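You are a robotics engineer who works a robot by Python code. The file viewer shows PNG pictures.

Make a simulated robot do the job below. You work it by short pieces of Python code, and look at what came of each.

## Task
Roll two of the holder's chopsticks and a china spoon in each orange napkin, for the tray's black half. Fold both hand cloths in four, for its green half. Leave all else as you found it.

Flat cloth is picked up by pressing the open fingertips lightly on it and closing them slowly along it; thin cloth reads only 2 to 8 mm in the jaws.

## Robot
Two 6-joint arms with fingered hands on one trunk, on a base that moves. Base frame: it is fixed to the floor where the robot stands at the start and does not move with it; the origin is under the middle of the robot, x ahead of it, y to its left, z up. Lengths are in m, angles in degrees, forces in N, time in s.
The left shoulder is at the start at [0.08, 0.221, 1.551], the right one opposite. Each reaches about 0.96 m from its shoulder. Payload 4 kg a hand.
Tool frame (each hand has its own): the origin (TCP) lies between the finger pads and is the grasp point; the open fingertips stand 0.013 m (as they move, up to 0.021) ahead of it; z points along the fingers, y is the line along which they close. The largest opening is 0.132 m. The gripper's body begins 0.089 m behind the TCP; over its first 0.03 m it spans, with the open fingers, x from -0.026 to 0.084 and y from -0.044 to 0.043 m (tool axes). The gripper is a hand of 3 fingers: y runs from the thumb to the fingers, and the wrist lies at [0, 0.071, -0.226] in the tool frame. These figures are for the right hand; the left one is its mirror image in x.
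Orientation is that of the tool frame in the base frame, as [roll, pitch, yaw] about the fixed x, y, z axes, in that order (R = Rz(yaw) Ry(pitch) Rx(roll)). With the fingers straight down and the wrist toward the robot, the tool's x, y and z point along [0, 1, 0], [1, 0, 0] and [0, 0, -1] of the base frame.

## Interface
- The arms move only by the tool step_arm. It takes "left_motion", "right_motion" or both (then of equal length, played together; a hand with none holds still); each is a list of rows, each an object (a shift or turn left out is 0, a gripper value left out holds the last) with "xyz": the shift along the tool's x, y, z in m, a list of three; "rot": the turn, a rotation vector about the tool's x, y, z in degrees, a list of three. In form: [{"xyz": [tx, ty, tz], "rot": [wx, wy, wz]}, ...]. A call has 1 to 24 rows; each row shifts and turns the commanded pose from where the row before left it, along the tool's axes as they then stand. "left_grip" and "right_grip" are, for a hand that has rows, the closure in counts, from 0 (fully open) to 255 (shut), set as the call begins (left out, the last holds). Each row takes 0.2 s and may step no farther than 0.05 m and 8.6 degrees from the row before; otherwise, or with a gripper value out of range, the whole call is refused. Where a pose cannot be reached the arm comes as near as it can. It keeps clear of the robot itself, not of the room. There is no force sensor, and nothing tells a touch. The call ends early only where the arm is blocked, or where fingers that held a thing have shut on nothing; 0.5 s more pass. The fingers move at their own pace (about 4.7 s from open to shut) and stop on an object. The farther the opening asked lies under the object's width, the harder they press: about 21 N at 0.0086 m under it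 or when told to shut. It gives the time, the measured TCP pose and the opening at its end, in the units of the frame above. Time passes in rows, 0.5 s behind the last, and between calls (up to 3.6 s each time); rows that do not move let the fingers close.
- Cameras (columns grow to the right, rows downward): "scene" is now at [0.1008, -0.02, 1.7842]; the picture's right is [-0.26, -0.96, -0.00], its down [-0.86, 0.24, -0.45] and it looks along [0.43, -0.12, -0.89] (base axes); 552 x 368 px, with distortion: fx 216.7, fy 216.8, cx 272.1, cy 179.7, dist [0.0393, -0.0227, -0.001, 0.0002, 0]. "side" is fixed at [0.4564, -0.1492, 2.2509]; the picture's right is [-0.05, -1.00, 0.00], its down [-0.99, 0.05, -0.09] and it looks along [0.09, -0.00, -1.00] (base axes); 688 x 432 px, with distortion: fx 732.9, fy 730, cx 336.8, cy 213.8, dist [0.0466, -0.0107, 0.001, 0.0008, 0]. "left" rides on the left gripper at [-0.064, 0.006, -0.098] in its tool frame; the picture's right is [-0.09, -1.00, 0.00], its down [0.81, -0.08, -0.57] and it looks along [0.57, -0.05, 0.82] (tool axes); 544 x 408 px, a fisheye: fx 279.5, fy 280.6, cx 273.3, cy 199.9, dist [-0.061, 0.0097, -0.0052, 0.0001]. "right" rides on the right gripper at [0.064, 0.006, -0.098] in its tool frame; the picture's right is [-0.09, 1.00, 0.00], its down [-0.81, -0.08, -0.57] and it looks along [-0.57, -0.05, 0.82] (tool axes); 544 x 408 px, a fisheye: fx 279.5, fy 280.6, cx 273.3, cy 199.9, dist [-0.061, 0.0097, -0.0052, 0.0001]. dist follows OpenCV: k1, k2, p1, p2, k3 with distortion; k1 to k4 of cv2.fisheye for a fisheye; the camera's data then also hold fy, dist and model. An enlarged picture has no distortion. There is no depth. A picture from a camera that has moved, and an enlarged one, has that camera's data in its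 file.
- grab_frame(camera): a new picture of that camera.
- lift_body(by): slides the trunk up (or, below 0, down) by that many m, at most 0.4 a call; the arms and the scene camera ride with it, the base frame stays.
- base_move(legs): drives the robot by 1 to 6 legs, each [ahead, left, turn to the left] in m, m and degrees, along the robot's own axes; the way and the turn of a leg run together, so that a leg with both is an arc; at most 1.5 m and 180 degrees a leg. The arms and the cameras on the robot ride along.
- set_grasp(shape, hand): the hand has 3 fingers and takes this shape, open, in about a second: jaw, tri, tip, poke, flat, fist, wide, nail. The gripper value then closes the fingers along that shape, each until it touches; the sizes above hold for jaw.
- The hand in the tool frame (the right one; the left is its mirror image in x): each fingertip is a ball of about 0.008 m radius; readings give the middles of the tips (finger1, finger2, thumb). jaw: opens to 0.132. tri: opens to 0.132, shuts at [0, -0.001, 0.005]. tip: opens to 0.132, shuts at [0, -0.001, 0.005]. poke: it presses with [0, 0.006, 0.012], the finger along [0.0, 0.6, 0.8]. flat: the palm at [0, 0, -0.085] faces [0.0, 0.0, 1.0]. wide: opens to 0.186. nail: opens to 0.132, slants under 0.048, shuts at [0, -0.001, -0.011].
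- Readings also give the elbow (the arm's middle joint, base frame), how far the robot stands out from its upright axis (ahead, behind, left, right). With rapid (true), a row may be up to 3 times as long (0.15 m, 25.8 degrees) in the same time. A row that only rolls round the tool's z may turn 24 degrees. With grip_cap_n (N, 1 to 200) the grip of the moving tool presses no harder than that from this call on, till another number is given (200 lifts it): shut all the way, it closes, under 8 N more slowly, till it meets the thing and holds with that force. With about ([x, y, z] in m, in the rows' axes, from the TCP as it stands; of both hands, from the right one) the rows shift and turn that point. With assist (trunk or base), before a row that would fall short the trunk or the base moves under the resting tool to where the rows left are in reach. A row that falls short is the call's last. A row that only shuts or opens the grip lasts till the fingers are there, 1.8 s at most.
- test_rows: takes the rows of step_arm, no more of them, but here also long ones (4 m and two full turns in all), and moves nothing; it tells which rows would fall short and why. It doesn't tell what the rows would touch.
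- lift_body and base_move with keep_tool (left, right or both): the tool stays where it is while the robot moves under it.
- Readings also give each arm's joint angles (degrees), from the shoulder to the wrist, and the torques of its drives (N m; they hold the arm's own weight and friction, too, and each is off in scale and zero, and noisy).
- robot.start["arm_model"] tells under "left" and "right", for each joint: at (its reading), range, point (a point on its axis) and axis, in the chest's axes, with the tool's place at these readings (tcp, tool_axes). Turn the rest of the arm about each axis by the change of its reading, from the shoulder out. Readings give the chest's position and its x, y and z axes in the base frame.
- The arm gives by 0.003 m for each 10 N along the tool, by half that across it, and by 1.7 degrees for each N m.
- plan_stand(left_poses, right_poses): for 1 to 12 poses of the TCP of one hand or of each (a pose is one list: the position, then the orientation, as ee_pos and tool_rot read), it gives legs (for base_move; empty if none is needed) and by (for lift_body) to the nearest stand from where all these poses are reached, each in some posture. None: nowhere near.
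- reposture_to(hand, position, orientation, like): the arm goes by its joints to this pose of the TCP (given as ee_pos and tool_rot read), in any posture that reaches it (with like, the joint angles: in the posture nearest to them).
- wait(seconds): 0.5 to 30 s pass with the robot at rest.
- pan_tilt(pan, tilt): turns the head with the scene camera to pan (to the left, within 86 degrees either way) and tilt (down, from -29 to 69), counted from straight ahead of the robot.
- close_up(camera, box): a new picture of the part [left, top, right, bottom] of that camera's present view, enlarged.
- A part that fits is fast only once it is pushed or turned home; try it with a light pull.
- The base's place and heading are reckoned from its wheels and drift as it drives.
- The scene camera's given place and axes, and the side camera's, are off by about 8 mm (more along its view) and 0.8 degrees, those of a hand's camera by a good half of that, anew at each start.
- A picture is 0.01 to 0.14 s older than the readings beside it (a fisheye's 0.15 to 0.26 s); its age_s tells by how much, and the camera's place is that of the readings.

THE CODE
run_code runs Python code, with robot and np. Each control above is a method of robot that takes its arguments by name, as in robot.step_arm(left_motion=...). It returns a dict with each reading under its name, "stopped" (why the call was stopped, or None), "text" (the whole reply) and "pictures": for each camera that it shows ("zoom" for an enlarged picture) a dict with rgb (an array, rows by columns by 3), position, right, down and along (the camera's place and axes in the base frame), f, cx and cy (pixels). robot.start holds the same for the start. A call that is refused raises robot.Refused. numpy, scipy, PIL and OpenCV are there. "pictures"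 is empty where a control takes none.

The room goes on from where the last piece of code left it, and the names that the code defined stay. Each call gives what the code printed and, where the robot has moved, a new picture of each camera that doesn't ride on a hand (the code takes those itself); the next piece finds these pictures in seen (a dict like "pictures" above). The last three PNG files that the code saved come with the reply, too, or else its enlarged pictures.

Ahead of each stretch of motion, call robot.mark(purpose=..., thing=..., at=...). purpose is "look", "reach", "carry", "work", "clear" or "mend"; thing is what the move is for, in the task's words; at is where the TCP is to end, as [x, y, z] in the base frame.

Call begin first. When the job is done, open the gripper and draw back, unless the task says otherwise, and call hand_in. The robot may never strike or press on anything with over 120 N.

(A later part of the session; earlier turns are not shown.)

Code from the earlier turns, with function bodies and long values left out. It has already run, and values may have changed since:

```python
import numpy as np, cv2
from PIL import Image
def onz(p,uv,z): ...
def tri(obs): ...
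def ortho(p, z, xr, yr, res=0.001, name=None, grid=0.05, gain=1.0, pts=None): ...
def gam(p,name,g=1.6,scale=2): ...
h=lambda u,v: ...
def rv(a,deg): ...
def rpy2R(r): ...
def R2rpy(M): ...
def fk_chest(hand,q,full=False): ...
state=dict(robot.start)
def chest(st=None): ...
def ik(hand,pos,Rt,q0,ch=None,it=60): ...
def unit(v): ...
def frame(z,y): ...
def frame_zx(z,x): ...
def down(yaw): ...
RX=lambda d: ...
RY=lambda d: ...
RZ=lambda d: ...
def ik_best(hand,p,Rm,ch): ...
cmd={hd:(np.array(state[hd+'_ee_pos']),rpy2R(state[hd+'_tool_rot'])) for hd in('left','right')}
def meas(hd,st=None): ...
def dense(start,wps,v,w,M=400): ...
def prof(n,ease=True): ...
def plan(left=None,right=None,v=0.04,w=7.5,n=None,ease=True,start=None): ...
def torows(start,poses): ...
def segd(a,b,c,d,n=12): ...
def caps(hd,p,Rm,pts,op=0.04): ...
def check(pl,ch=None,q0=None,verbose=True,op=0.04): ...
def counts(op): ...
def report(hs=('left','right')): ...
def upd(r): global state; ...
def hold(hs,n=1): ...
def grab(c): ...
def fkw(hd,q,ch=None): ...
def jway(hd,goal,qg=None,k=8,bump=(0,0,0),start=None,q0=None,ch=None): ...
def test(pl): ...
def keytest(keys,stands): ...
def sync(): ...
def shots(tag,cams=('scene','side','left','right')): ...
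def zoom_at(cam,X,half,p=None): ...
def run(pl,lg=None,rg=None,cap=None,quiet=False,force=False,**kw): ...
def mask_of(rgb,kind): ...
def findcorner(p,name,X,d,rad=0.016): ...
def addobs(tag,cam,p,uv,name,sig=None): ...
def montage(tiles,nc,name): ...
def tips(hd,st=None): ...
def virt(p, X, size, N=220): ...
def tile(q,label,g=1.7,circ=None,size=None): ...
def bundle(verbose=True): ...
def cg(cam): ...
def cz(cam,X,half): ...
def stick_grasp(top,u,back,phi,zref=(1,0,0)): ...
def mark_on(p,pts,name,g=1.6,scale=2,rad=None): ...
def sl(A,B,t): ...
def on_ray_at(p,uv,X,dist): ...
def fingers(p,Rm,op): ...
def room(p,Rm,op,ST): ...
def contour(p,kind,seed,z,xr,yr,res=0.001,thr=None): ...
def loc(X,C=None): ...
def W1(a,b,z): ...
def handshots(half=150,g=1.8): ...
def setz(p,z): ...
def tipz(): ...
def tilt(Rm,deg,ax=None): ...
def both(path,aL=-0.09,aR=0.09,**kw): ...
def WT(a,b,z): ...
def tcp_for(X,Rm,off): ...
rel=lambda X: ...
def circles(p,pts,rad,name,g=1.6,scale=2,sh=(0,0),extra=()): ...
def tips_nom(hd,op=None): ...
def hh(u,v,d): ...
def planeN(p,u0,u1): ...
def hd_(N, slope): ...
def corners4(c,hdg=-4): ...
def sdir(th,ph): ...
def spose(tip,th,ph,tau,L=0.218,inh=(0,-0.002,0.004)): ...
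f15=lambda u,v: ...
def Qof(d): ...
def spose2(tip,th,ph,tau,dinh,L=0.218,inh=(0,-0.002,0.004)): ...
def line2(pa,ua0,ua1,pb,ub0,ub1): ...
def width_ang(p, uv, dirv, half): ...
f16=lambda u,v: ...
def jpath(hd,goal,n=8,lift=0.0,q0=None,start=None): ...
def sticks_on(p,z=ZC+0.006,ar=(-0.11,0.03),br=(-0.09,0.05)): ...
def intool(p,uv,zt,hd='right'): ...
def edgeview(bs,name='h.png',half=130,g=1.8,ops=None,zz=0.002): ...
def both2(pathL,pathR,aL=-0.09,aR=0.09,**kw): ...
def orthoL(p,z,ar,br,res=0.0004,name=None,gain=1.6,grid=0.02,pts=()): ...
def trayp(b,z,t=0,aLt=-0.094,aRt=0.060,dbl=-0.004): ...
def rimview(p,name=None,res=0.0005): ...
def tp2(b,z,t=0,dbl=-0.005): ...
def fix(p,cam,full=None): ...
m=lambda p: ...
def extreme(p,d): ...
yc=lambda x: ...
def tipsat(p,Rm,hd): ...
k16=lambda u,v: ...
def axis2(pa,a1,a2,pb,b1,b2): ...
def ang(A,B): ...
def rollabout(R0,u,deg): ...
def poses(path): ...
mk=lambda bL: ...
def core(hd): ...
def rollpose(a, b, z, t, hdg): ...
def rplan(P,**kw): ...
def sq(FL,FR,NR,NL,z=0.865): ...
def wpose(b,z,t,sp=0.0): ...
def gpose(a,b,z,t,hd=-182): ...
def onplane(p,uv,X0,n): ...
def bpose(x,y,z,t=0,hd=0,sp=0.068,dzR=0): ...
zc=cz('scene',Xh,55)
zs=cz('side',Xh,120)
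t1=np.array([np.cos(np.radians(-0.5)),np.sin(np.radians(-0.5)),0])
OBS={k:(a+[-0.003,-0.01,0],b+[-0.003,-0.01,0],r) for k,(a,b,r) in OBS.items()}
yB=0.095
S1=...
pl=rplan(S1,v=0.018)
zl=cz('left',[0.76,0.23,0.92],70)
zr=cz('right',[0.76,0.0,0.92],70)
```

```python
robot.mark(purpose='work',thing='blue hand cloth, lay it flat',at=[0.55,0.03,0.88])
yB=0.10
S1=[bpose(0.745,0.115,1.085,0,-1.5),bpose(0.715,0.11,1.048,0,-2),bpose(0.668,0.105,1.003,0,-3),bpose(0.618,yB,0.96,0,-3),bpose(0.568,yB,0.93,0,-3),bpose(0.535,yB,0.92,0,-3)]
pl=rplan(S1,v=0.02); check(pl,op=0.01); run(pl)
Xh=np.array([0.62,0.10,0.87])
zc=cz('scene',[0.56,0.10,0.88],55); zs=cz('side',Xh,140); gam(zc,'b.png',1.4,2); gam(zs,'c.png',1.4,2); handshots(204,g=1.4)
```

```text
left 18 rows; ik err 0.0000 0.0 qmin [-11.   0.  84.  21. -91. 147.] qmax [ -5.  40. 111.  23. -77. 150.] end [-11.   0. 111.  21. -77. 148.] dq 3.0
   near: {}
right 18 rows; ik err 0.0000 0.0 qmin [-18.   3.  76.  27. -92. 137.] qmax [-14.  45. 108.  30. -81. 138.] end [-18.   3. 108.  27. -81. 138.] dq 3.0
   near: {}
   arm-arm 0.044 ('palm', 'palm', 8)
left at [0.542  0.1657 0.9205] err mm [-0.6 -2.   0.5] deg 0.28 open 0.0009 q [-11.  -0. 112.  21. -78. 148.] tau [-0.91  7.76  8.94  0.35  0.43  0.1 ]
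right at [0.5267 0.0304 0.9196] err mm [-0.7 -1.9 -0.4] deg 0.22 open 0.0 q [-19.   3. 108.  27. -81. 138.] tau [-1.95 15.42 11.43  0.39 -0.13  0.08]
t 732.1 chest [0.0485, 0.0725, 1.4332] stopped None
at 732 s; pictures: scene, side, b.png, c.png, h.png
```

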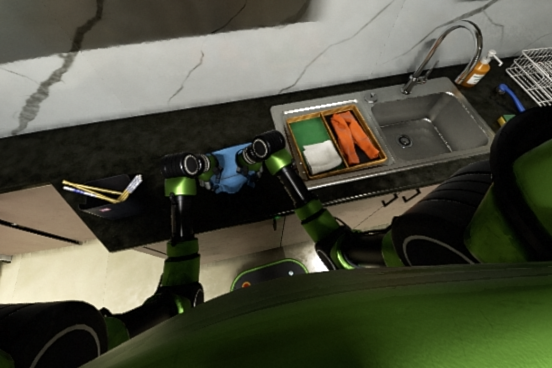

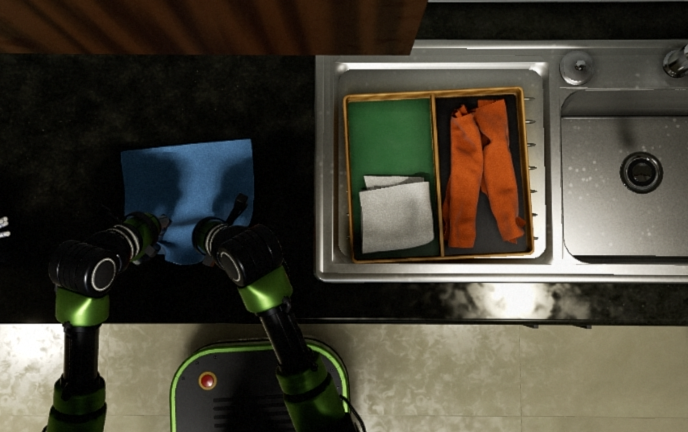

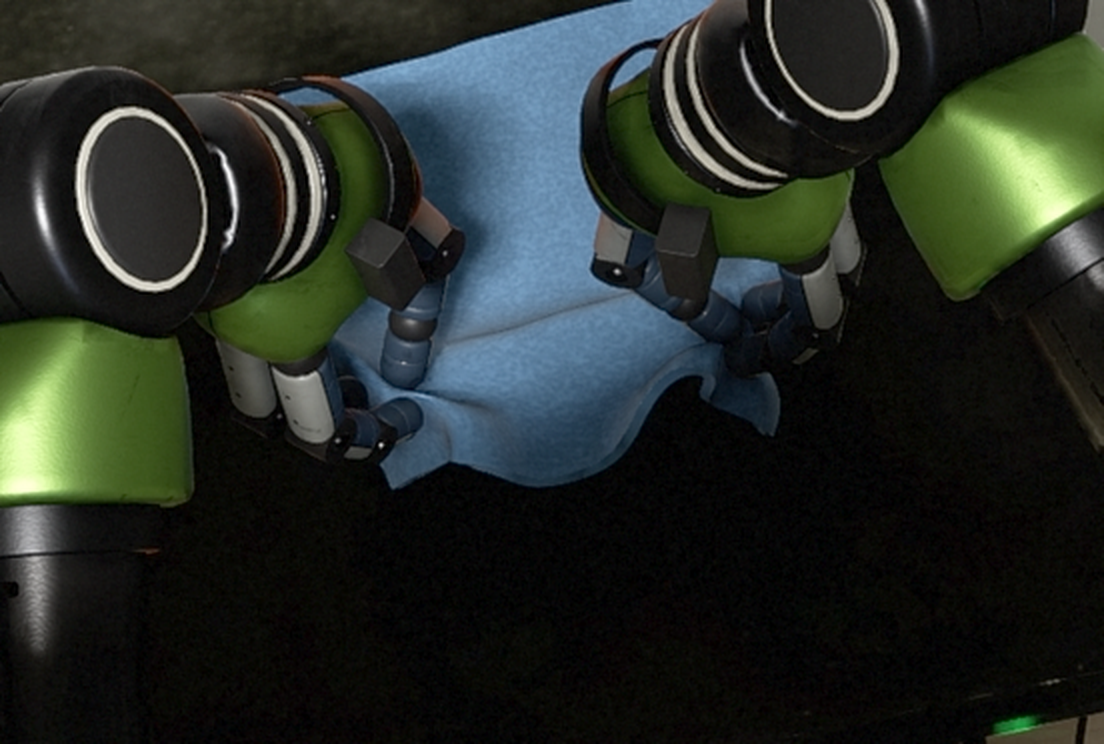

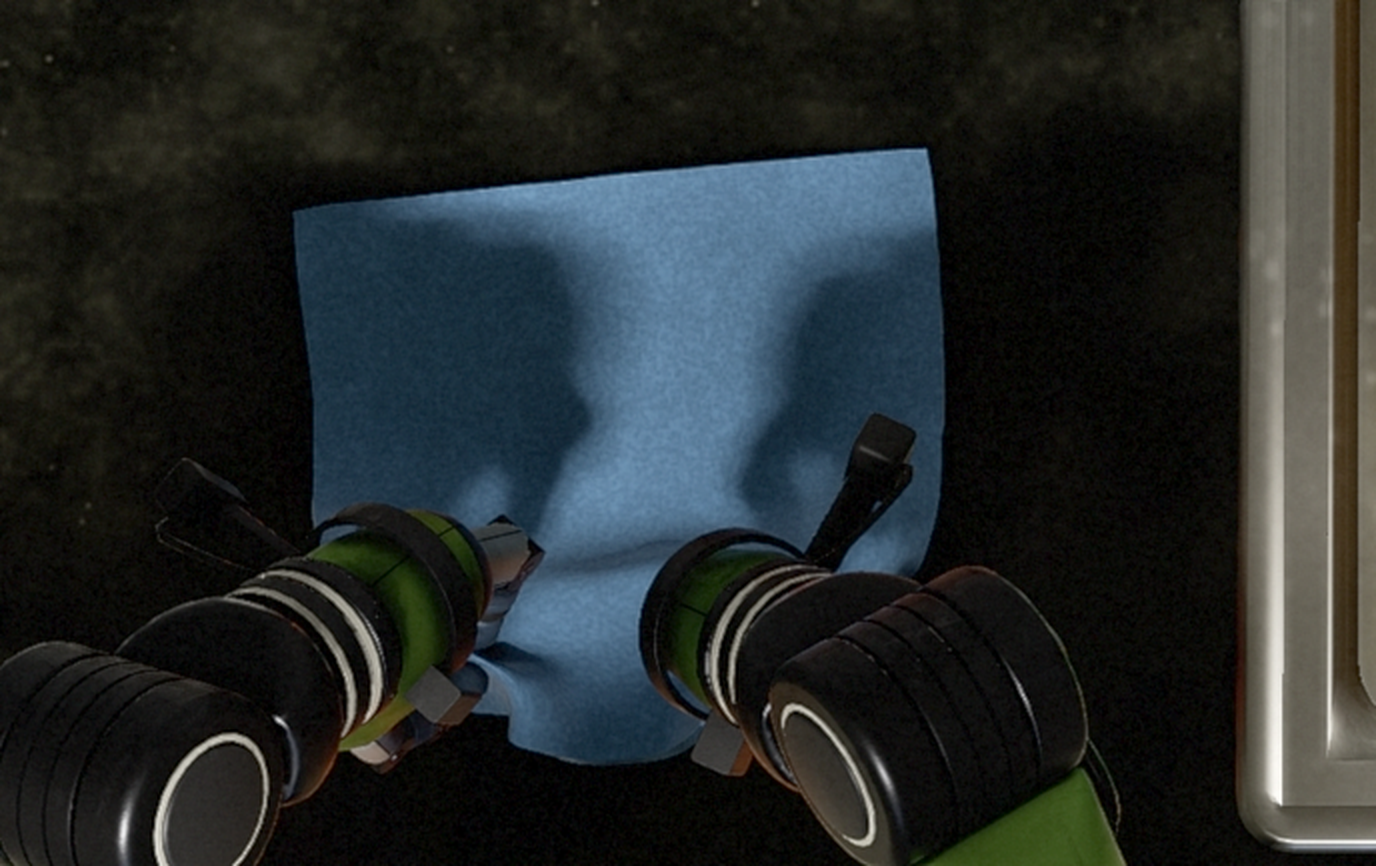

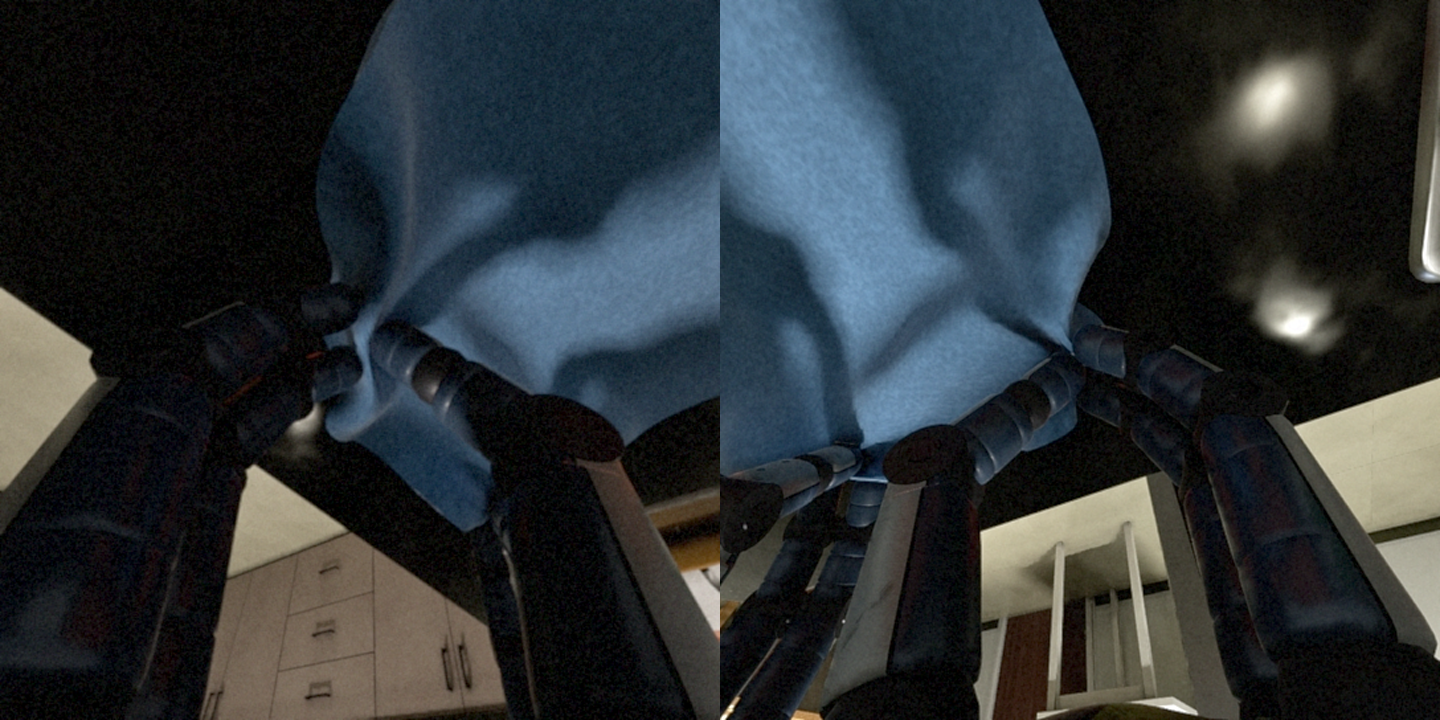

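```python
B=bpose(0.538,yB,0.8768,0,-3)
lv=rv([1,0,0],-1.0)
pl=plan(left=[(B['left'][0],B['left'][1]@lv)],right=[(B['right'][0],B['right'][1]@lv)],n=5); run(pl)
zc=cz('scene',[0.53,0.10,0.87],45); gam(zc,'a.png',1.4,2); handshots(204,g=1.5)
```

```text
left at [0.5448 0.1663 0.8786] err mm [-0.8 -1.4  1.8] deg 0.30 open 0.0009 q [-11.  -1. 105.  22. -72. 145.] tau [-0.43  7.52  7.77  0.14  0.34 -0.01]
right at [0.5296 0.0307 0.8793] err mm [-0.8 -1.6  2.5] deg 0.37 open 0.0 q [-19.   2. 102.  27. -75. 135.] tau [-1.35 12.13  7.77 -0.3  -0.33 -0.02]
t 733.6 chest [0.047, 0.0724, 1.4334] stopped None
at 734 s; pictures: scene, side, a.png, h.png
```

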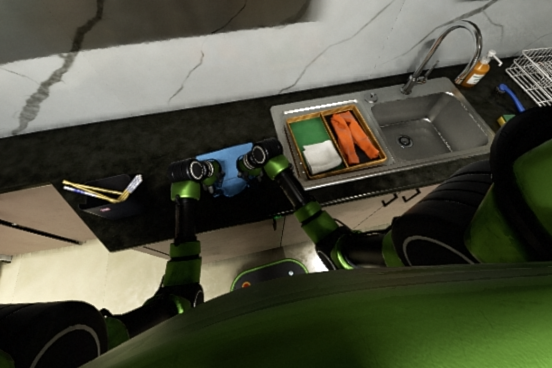

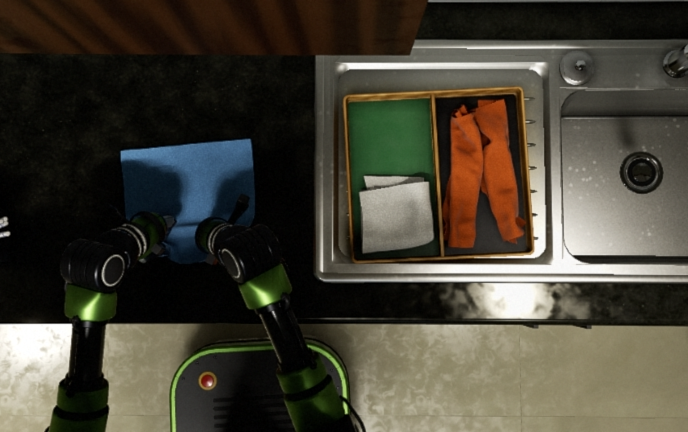

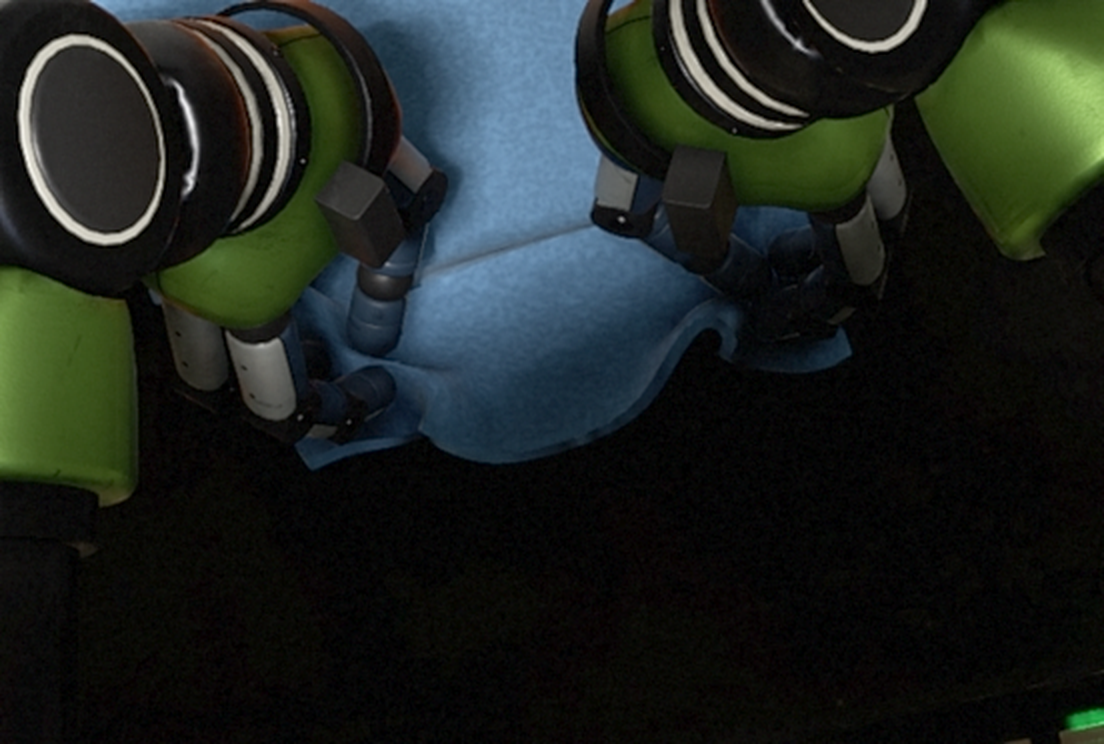

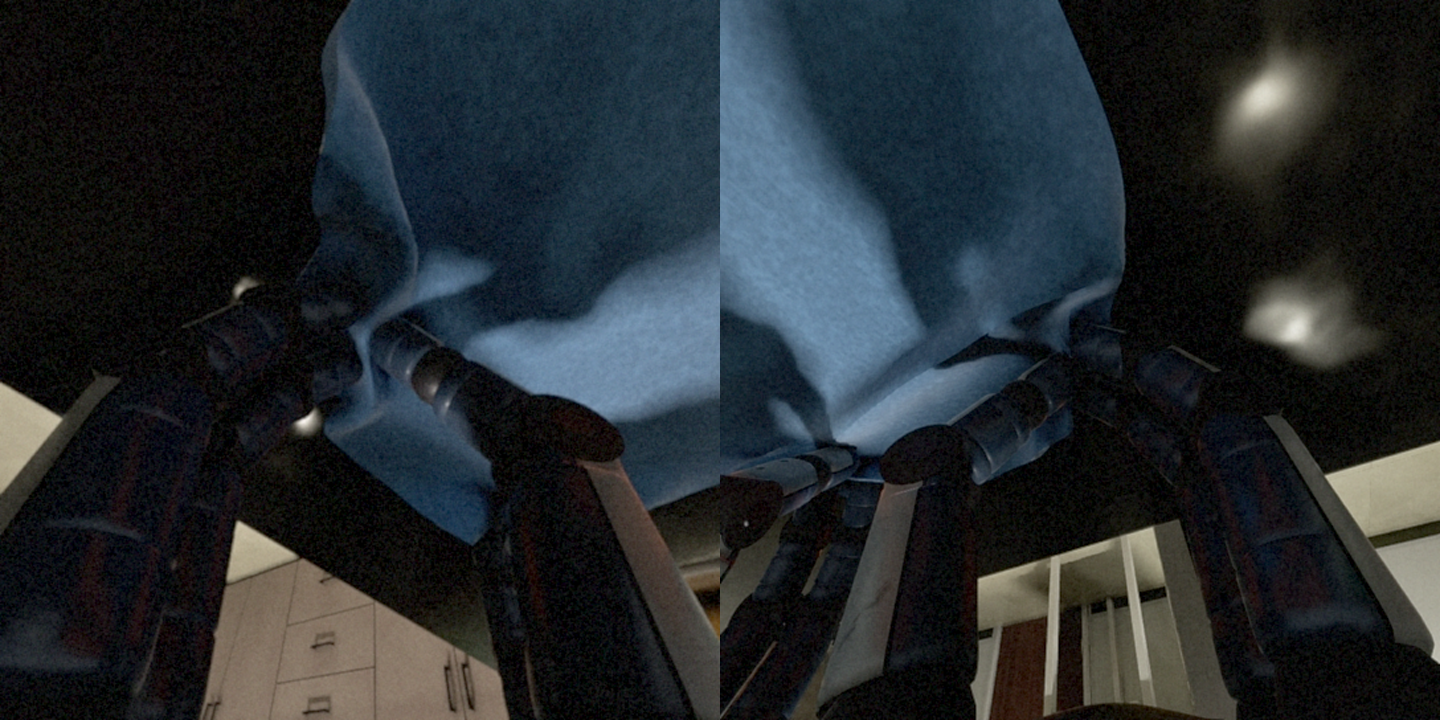

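```python
pL,QL=cmd['left']; pR,QR=cmd['right']
dL=setz(QL[:,1],0)*0.019+[-0.008,0,0]; dR=setz(QR[:,1],0)*0.017+[-0.012,0,0]
pl=plan(left=[(pL+dL,QL)],right=[(pR+dR,QR)],n=7,ease=False)
for hd in pl: pl[hd]=[cmd[hd]]+pl[hd]
run(pl,lg=counts(0.043),rg=counts(0.038))
zc=cz('scene',[0.53,0.10,0.87],50); gam(zc,'a.png',1.4,2); handshots(204,g=1.5); gam(cz('side',[0.60,0.10,0.87],140),'b.png',1.5,2)
```

```text
left at [0.5243 0.1792 0.8778] err mm [-0.1 -2.2  1. ] deg 0.17 open 0.0257 q [-10.  -4. 108.  22. -72. 144.] tau [ 0.13  5.5   8.83 -0.42  0.14 -0.02]
right at [0.5102 0.0162 0.8781] err mm [-0.3 -1.1  1.3] deg 0.33 open 0.0418 q [-18.  -1. 106.  28. -76. 134.] tau [-0.73  9.89  9.77 -0.28 -0.48  0.04]
t 736.6 chest [0.0478, 0.0725, 1.4333] stopped None
at 737 s; pictures: scene, side, a.png, h.png, b.png
```

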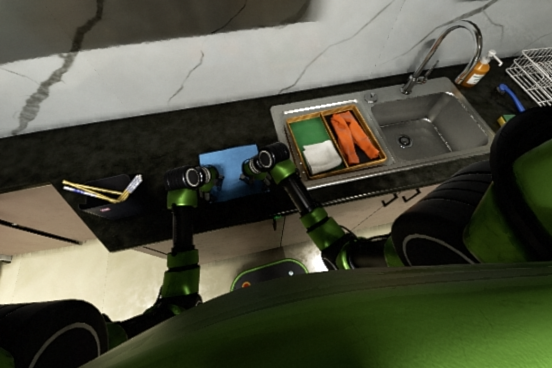

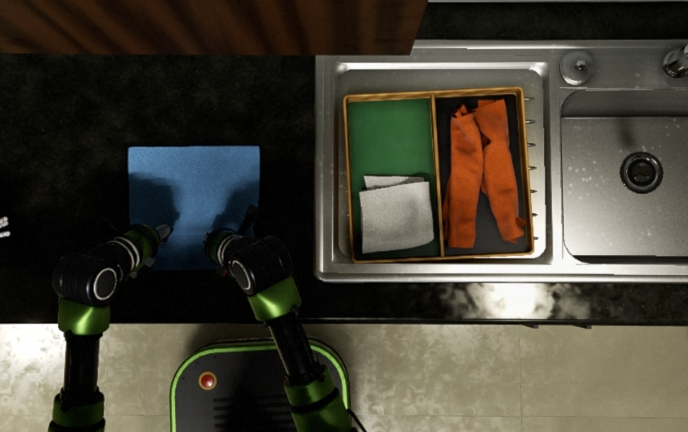

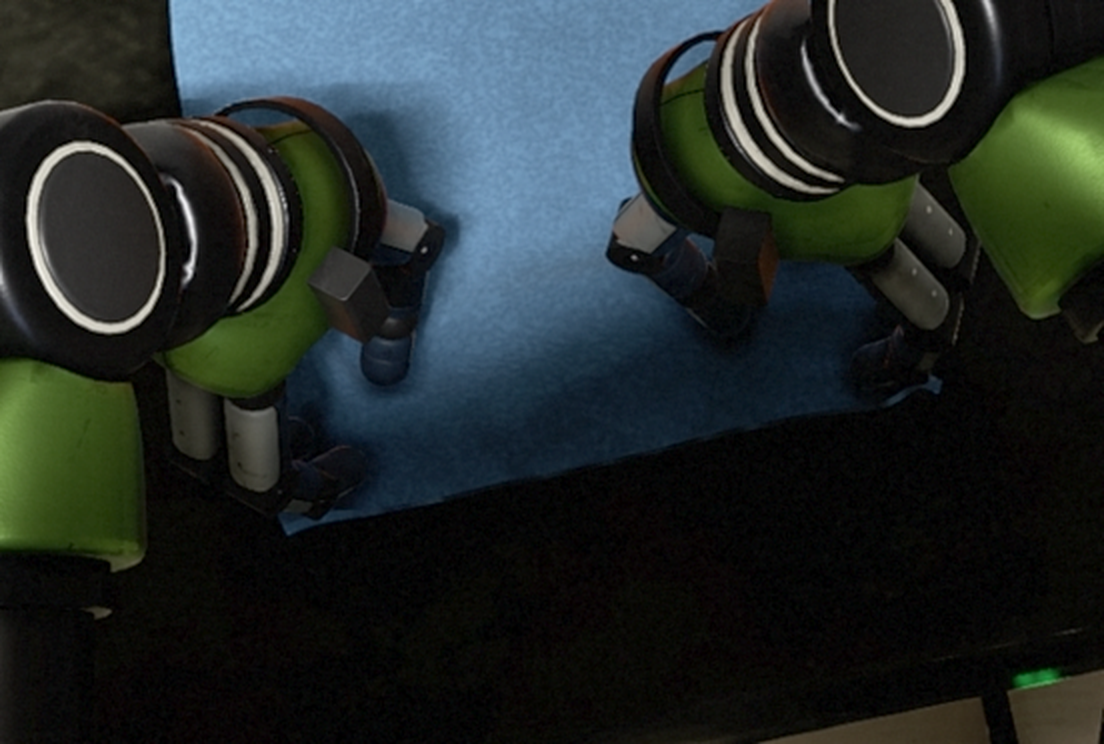

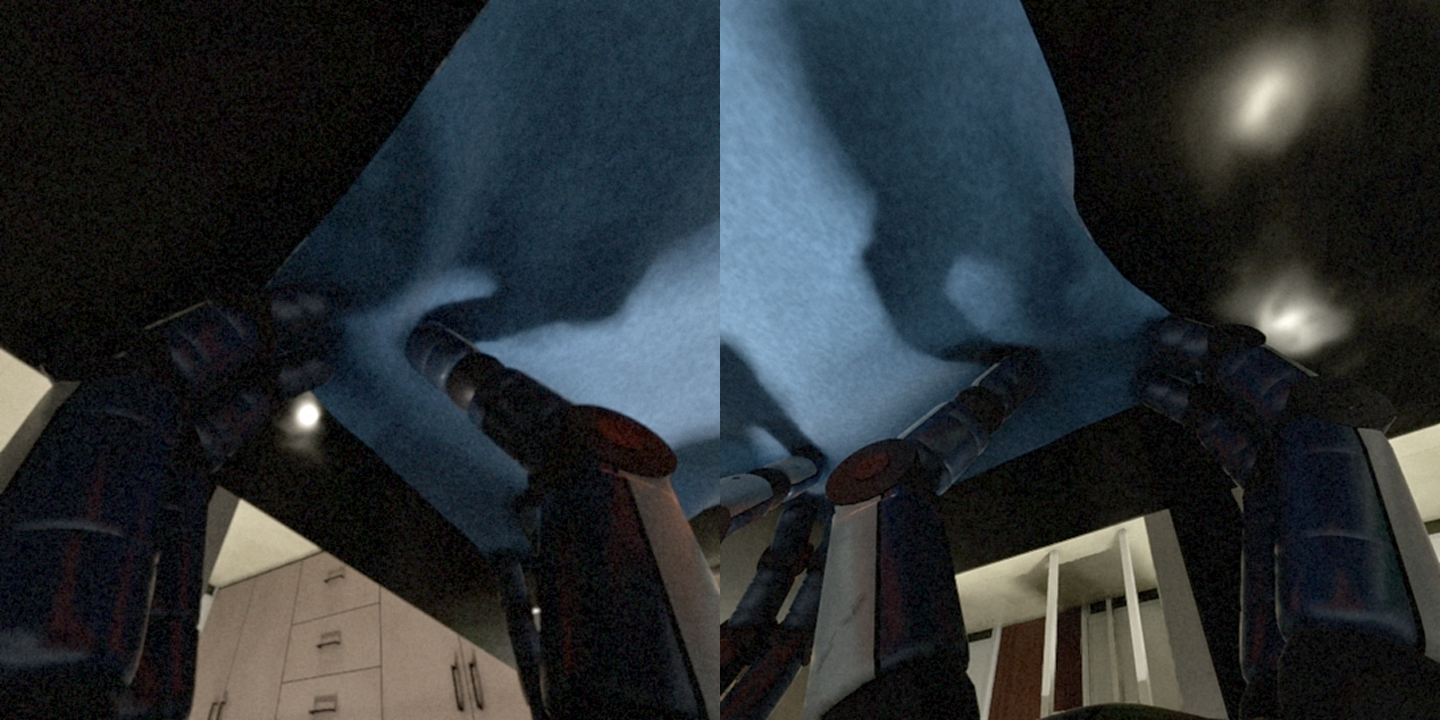

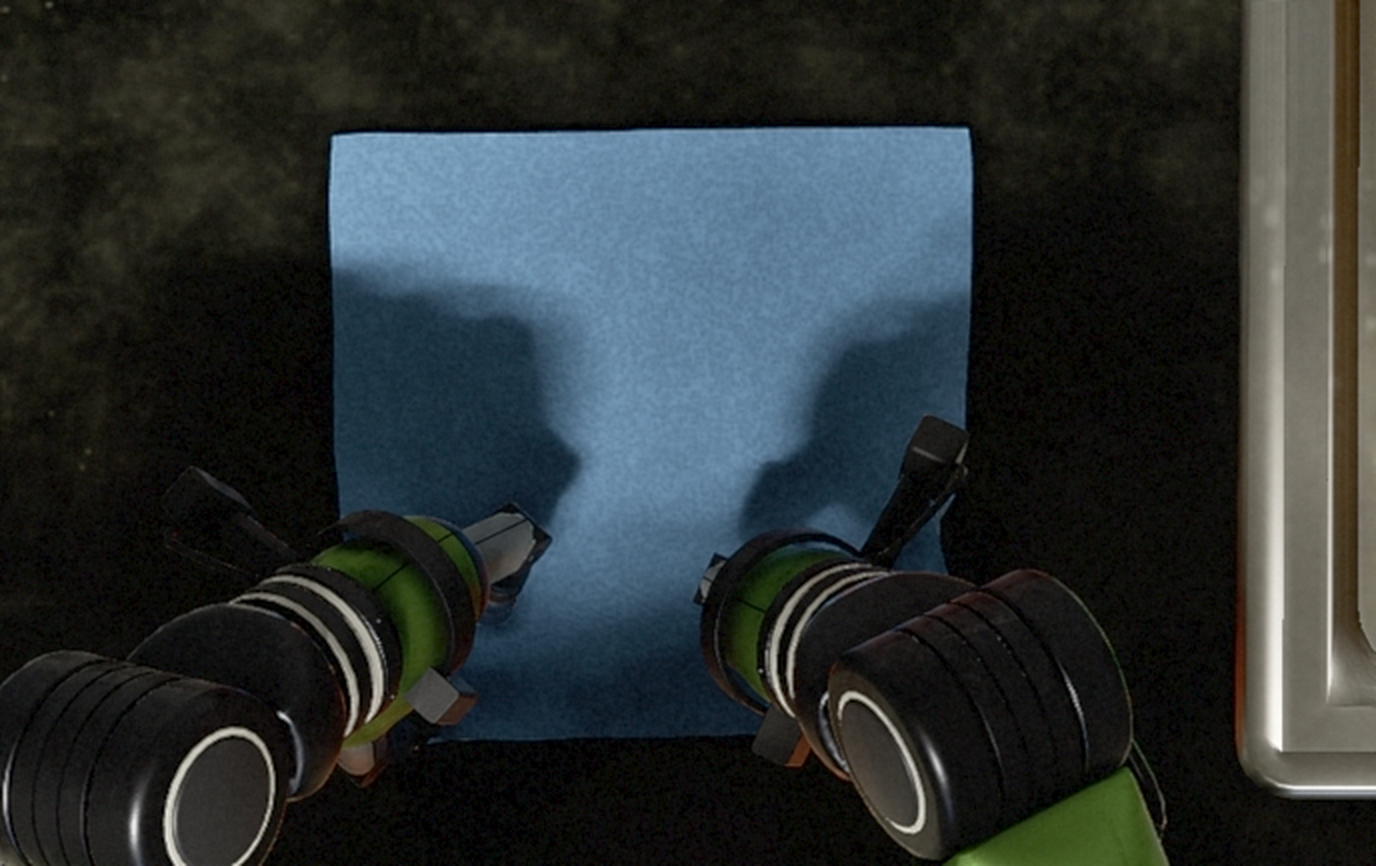

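```python
zs=cz('side',[0.60,0.10,0.87],140)
FL=onz(zs,h(332,134),0.865); FR=onz(zs,h(969,127),0.865); NL=onz(zc,h(288,535),0.865); NR=onz(zc,h(940,393),0.865); print(FL,FR,NL,NR)
hwB=-2.5; ex=np.array([np.cos(np.radians(hwB)),np.sin(np.radians(hwB)),0]); ey=np.array([-ex[1],ex[0],0])
RLw,RRw=down(90+hwB),down(-90+hwB)
M0=setz((NL+NR)/2,0); M1=setz((FL+FR)/2,0); print(M0,M1)
gL=M0+ex*0.042+ey*0.005; gR=M1-ex*0.040+ey*0.005
pL,QL=cmd['left']; pR,QR=cmd['right']
wl=[(setz(pL,0.893),QL),(setz(pL*0.7+gL*0.3,0.908),sl(QL,RLw,0.3)),(setz(pL*0.35+gL*0.65,0.908),sl(QL,RLw,0.65)),(setz(gL,0.90),RLw),(setz(gL,0.888),RLw)]
wr=[(setz(pR,0.893),QR),(np.array([0.57,0.005,0.915]),sl(QR,RRw,0.4)),(np.array([0.66,0.04,0.915]),RRw),(setz(gR,0.90),RRw),(setz(gR,0.888),RRw)]
pl=plan(left=wl,right=wr,n=13); check(pl,op=0.046)
```

```text
[0.71751857 0.2168017  0.865     ] [ 0.70696781 -0.03076387  0.865     ] [0.48769562 0.20857517 0.865     ] [ 0.4748393  -0.02441278  0.865     ]
[0.48126746 0.09208119 0.        ] [0.71224319 0.09301892 0.        ]
left 13 rows; ik err 0.0000 0.0 qmin [-17.  -3.  98.  22. -93. 111.] qmax [ -9.   6. 110.  38. -74. 144.] end [-17.   6.  98.  38. -92. 111.] dq 3.0
   near: {}
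right 13 rows; ik err 0.0000 0.0 qmin [-19.  -0.  59.  27. -88. 107.] qmax [-12.  33. 107.  38. -78. 135.] end [-19.  33.  59.  38. -79. 107.] dq 7.0
   near: {}
   arm-arm 0.017 ('cam', 'palm', 10)
at 737 s; pictures: 2260_zoom.png
```

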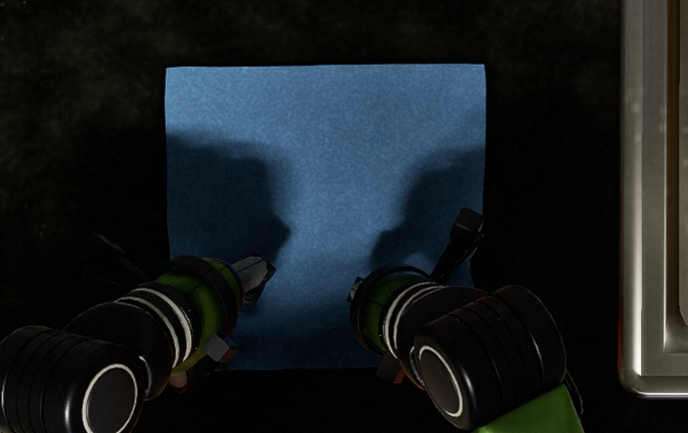

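```python
robot.mark(purpose='reach',thing='blue hand cloth, its middle line',at=setz(gR,0.877).round(3).tolist())
gL=gL-ex*0.004; gR=gR+ex*0.004
wl=[(setz(pL,0.893),QL),(setz(pL*0.7+gL*0.3,0.908),sl(QL,RLw,0.3)),(setz(pL*0.35+gL*0.65,0.91),sl(QL,RLw,0.65)),(setz(gL,0.903),RLw)]
wr=[(setz(pR,0.893),QR),(np.array([0.57,0.0,0.915]),sl(QR,RRw,0.4)),(np.array([0.665,0.035,0.915]),RRw),(setz(gR,0.903),RRw)]
pl=plan(left=wl,right=wr,n=12); check(pl,op=0.046); run(pl,lg=counts(0.046),rg=counts(0.046))
pl_=cg('left'); pr=cg('right'); zs=cz('side',[0.60,0.10,0.87],140); zc=cz('scene',[0.60,0.10,0.87],75)
T=list(tips('left'))+list(tips('right'))
Image.fromarray(np.hstack([ortho(p,0.865,(0.44,0.76),(-0.08,0.26),res=0.0005,gain=1.6,grid=0.02,pts=T) for p in(pl_,pr)])).save('a.png')
Image.fromarray(np.hstack([ortho(p,0.865,(0.44,0.76),(-0.08,0.26),res=0.0005,gain=1.6,grid=0.02,pts=T) for p in(zc,zs)])).save('b.png')
```

```text
left 12 rows; ik err 0.0000 0.0 qmin [-17.  -3. 101.  22. -94. 113.] qmax [ -9.   6. 110.  38. -74. 144.] end [-17.   6. 101.  38. -94. 113.] dq 3.0
   near: {}
right 12 rows; ik err 0.0000 0.0 qmin [-19.  -0.  61.  27. -88. 107.] qmax [-11.  33. 106.  38. -78. 135.] end [-19.  33.  61.  38. -80. 108.] dq 7.0
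   near: {}
   arm-arm 0.025 ('cam', 'palm', 11)
left at [0.5197 0.094  0.9037] err mm [ 0.3 -1.4  0.7] deg 0.30 open 0.0456 q [-17.   6. 102.  38. -94. 113.] tau [-1.29 10.24  8.81  0.52  0.27  0.09]
right at [0.6761 0.0978 0.903 ] err mm [-0.4 -1.8  0. ] deg 0.14 open 0.0465 q [-19.  32.  63.  37. -81. 109.] tau [-1.86 27.47 12.05  0.71 -0.06  0.07]
t 739.5 chest [0.0496, 0.0728, 1.4332] stopped None
at 740 s; pictures: scene, side, a.png, b.png
```

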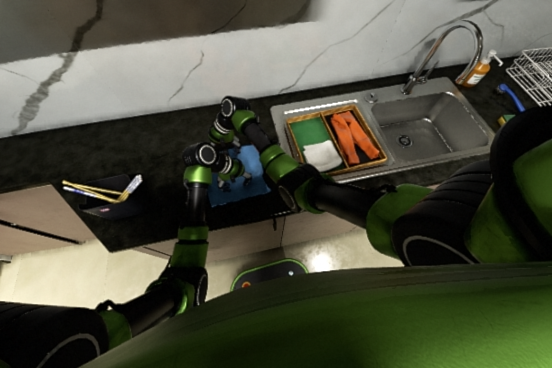

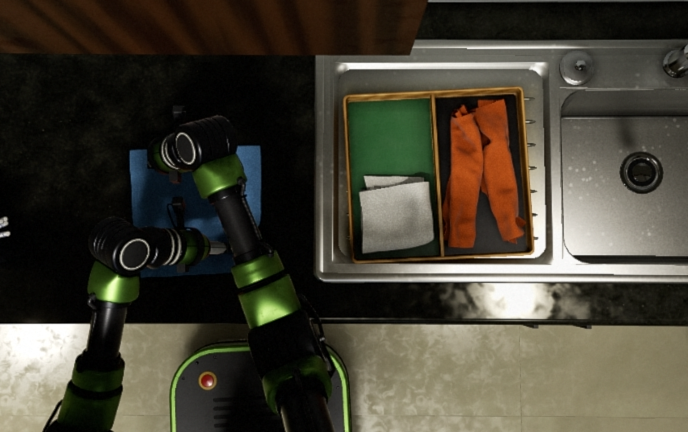

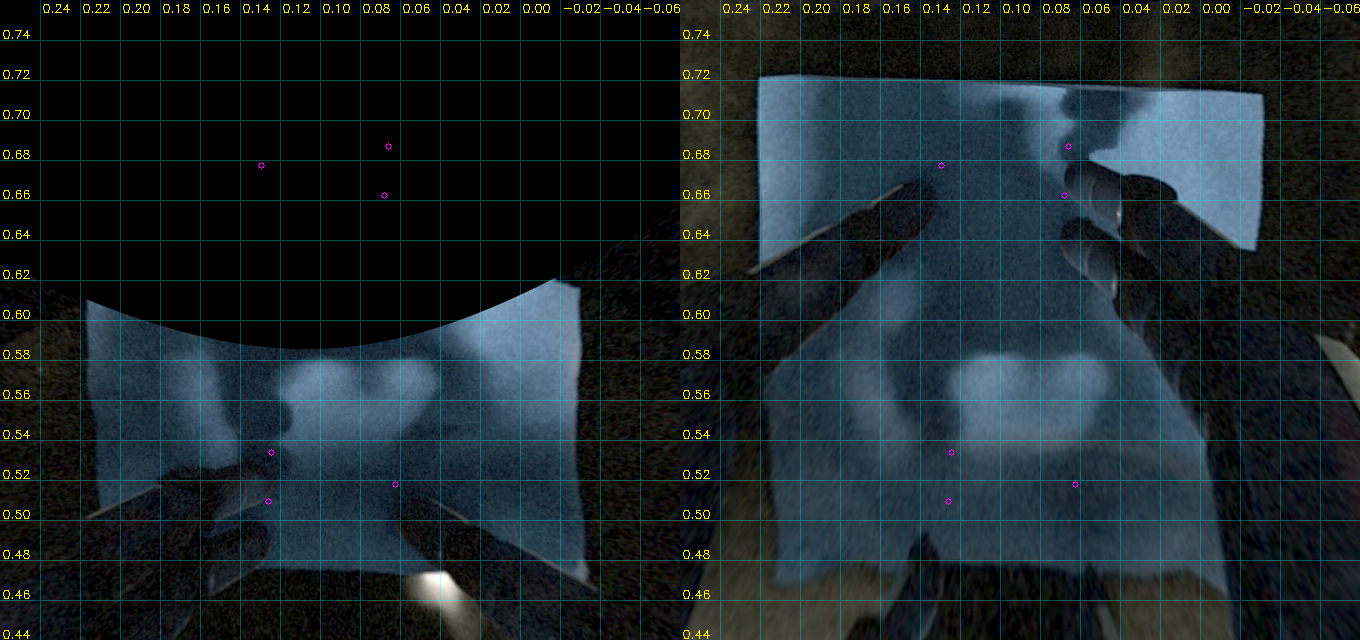

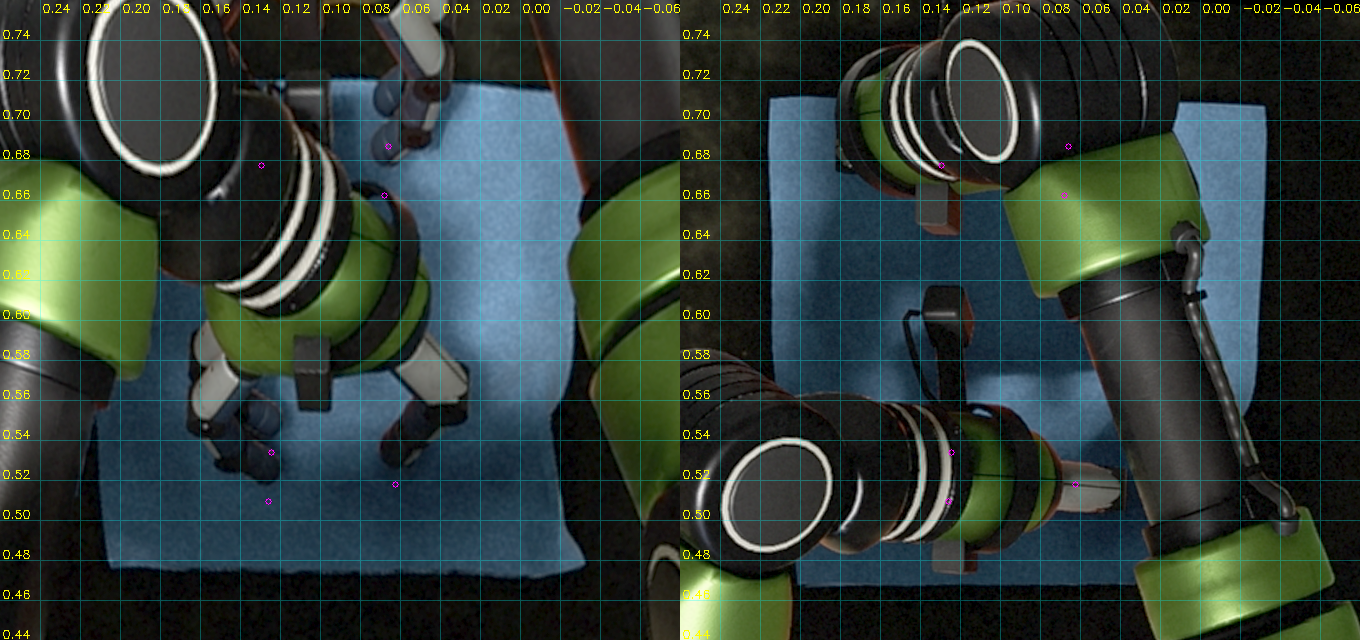

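```python
sync(); hwB=1.0; ex=np.array([np.cos(np.radians(hwB)),np.sin(np.radians(hwB)),0]); ey=np.array([-ex[1],ex[0],0])
RLw,RRw=down(90+hwB),down(-90+hwB)
gL=np.array([0.517,0.0942,0]); gR=np.array([0.677,0.098,0])
RLp=RLw@rv([1,0,0],-1.0); RRp=RRw@rv([1,0,0],-1.0)
pl=plan(left=[(setz(gL,0.885),RLp),(setz(gL,0.8752),RLp)],right=[(setz(gR,0.885),RRp),(setz(gR,0.8752),RRp)],n=4); run(pl); print(tipz())
run(hold(('left','right'),10),lg=255,rg=255,cap=16)
print(state['left_fingertips'],state['right_fingertips'],tipz()); handshots(200,g=1.5)
gam(cz('scene',[0.52,0.09,0.87],50),'a.png',1.6,2)
```

```text
left at [0.5165 0.0939 0.8774] err mm [-0.5 -0.3  2.2] deg 0.17 open 0.0459 q [-18.   4. 100.  36. -88. 114.] tau [-0.25  6.36  7.35  0.37  0.06  0.1 ]
right at [0.6765 0.0985 0.8772] err mm [-0.5  0.5  2. ] deg 0.55 open 0.0465 q [-19.  34.  56.  38. -79. 103.] tau [-1.4  26.95  9.28  0.46 -0.17 -0.03]
t 740.7 chest [0.0486, 0.0726, 1.4335] stopped None
[[0.8651, 0.8652, 0.8649], [0.8642, 0.8639, 0.8648]]
left at [0.5174 0.0942 0.8773] err mm [0.4 0.  2.1] deg 0.30 open 0.0022 q [-18.   4. 100.  36. -88. 114.] tau [-2.36  6.67  6.94  0.61  0.07  0.19]
right at [0.6765 0.0988 0.8776] err mm [-0.5  0.8  2.4] deg 0.55 open 0.0015 q [-19.  34.  56.  38. -79. 103.] tau [-1.24 25.42  8.98  0.06 -0.03 -0.14]
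t 745.7 chest [0.0484, 0.0729, 1.4333] stopped None
[[-0.0121, 0.0083, 0.0049], [0.0117, 0.006, 0.0043], [0.0002, -0.0106, 0.0037]] [[0.0123, 0.0047, 0.0049], [-0.0125, 0.0055, 0.0063], [-0.0007, -0.0129, 0.004]] [[0.8646, 0.8651, 0.8654], [0.8647, 0.8634, 0.8655]]
at 746 s; pictures: scene, side, h.png, a.png
```

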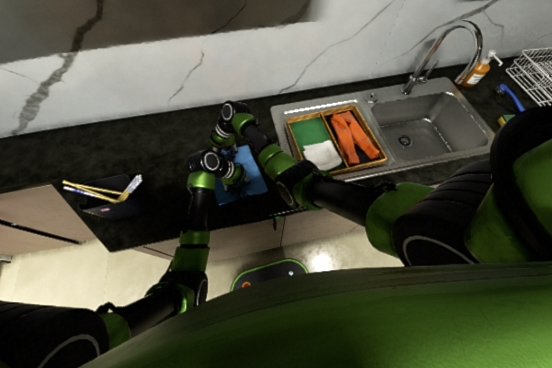

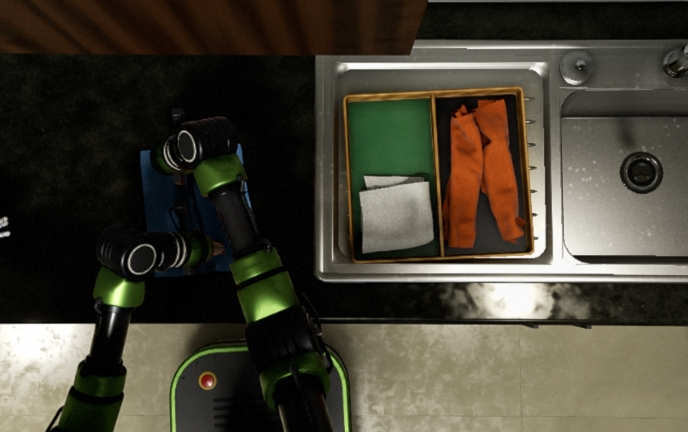

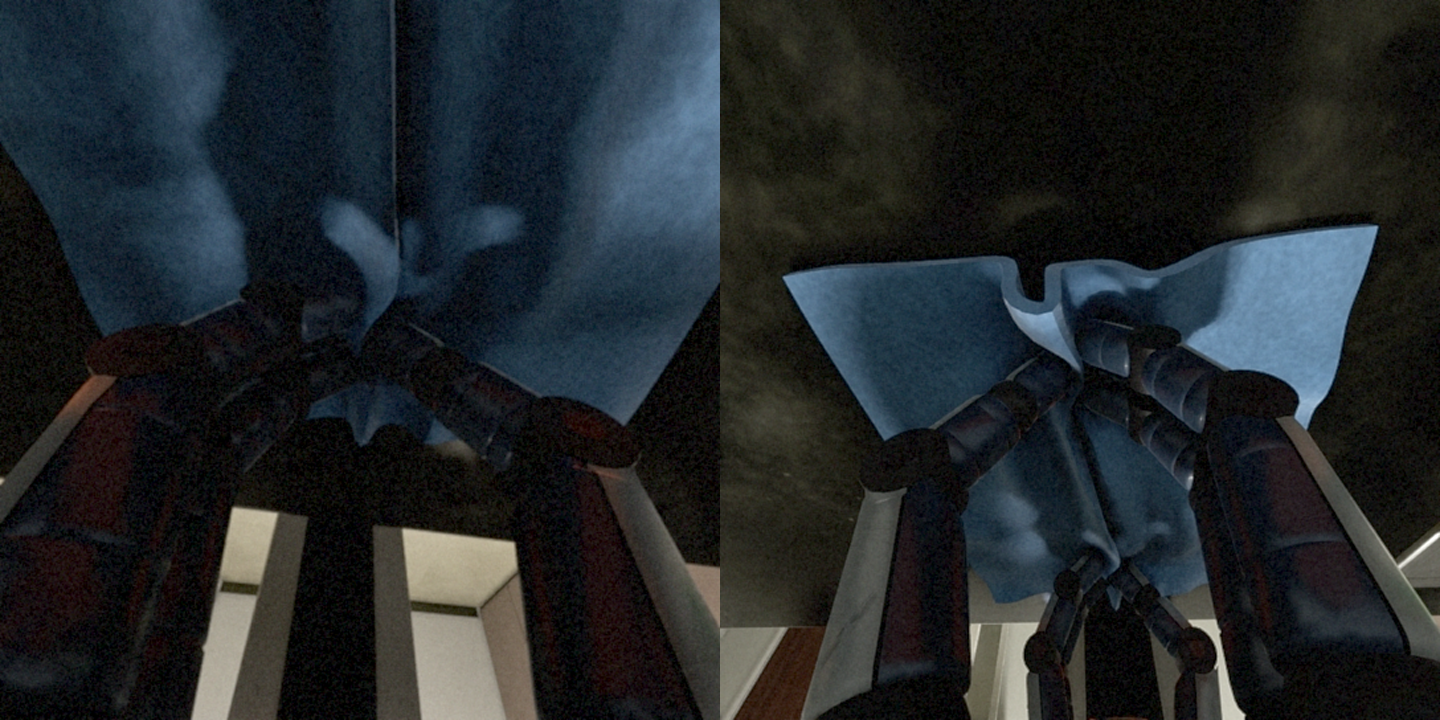

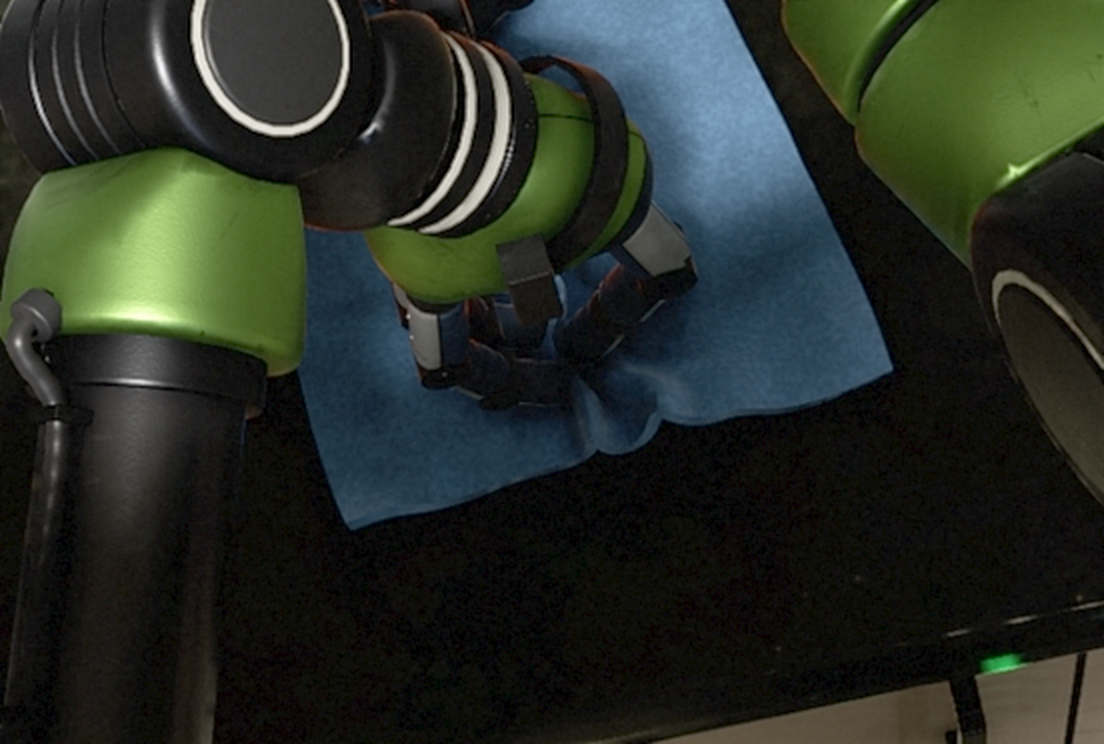

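```python
def wpose2(a,b,z,t,sp=0.0):
    P=wpose(b,z,t,sp); return {hd:(P[hd][0]+ex*a,P[hd][1]) for hd in P}
robot.mark(purpose='work',thing='blue hand cloth, first fold',at=setz(gR-ey*0.098+ex*0.035,0.892).round(3).tolist())
PP=[wpose2(0,0,0.90,0),wpose2(0.01,0.008,0.945,0,0.001),wpose2(0.035,0.03,0.99,0,0.001)]
pl=rplan(PP,v=0.016); check(pl,op=0.01)
PQ=[wpose2(0.035,0.014,0.972,11,0.001),wpose2(0.035,-0.013,0.953,18,0.001),wpose2(0.035,-0.048,0.928,23,0.001),wpose2(0.035,-0.083,0.903,26,0.001),wpose2(0.035,-0.098,0.893,27,0.001)]
check(rplan(PQ,v=0.014,start=PP[-1]),op=0.01)
run(pl)
handshots(204,g=1.5); XW=np.array([0.62,0.12,0.92]); zs=cz('side',XW,140); gam(zs,'b.png',1.5,2); zc=cz('scene',[0.53,0.13,0.92],45); gam(zc,'c.png',1.6,2)
```

```text
left 10 rows; ik err 0.0000 0.0 qmin [ -18.    5.   99.   37. -105.  114.] qmax [-12.  12. 108.  40. -89. 120.] end [ -12.   12.  108.   40. -105.  120.] dq 2.0
   near: {}
right 10 rows; ik err 0.0000 0.0 qmin [-20.  34.  55.  38. -87. 103.] qmax [-19.  43.  62.  39. -80. 111.] end [-20.  43.  58.  38. -87. 111.] dq 3.0
   near: {}
   arm-arm 0.028 ('cam', 'palm', 0)
left 14 rows; ik err 0.0000 0.0 qmin [ -37.   13.   72.   10. -105.  120.] qmax [-14.  26. 107.  37. -90. 130.] end [-37.  26.  72.  10. -90. 130.] dq 6.0
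   near: {}
right 14 rows; ik err 0.0000 0.0 qmin [-19.  37.  37.  41. -87.  77.] qmax [  1.  42.  58.  67. -85. 109.] end [  1.  41.  37.  67. -87.  77.] dq 5.0
   near: {}
   arm-arm 0.0 ('wrist', 'fore', 13)
left at [0.5501 0.126  0.9892] err mm [-0.4  0.7 -0.8] deg 0.41 open 0.0022 q [ -12.   11.  109.   40. -105.  120.] tau [-0.94 11.24  8.17  0.65  0.24  0.16]
right at [0.7121 0.1285 0.9897] err mm [-0.4  0.4 -0.3] deg 0.37 open 0.0015 q [-20.  42.  60.  38. -88. 112.] tau [-0.95 32.95 11.89  0.58  0.36 -0.11]
t 748.3 chest [0.0501, 0.0728, 1.4332] stopped None
at 751 s; pictures: scene, side, h.png, b.png, c.png
```

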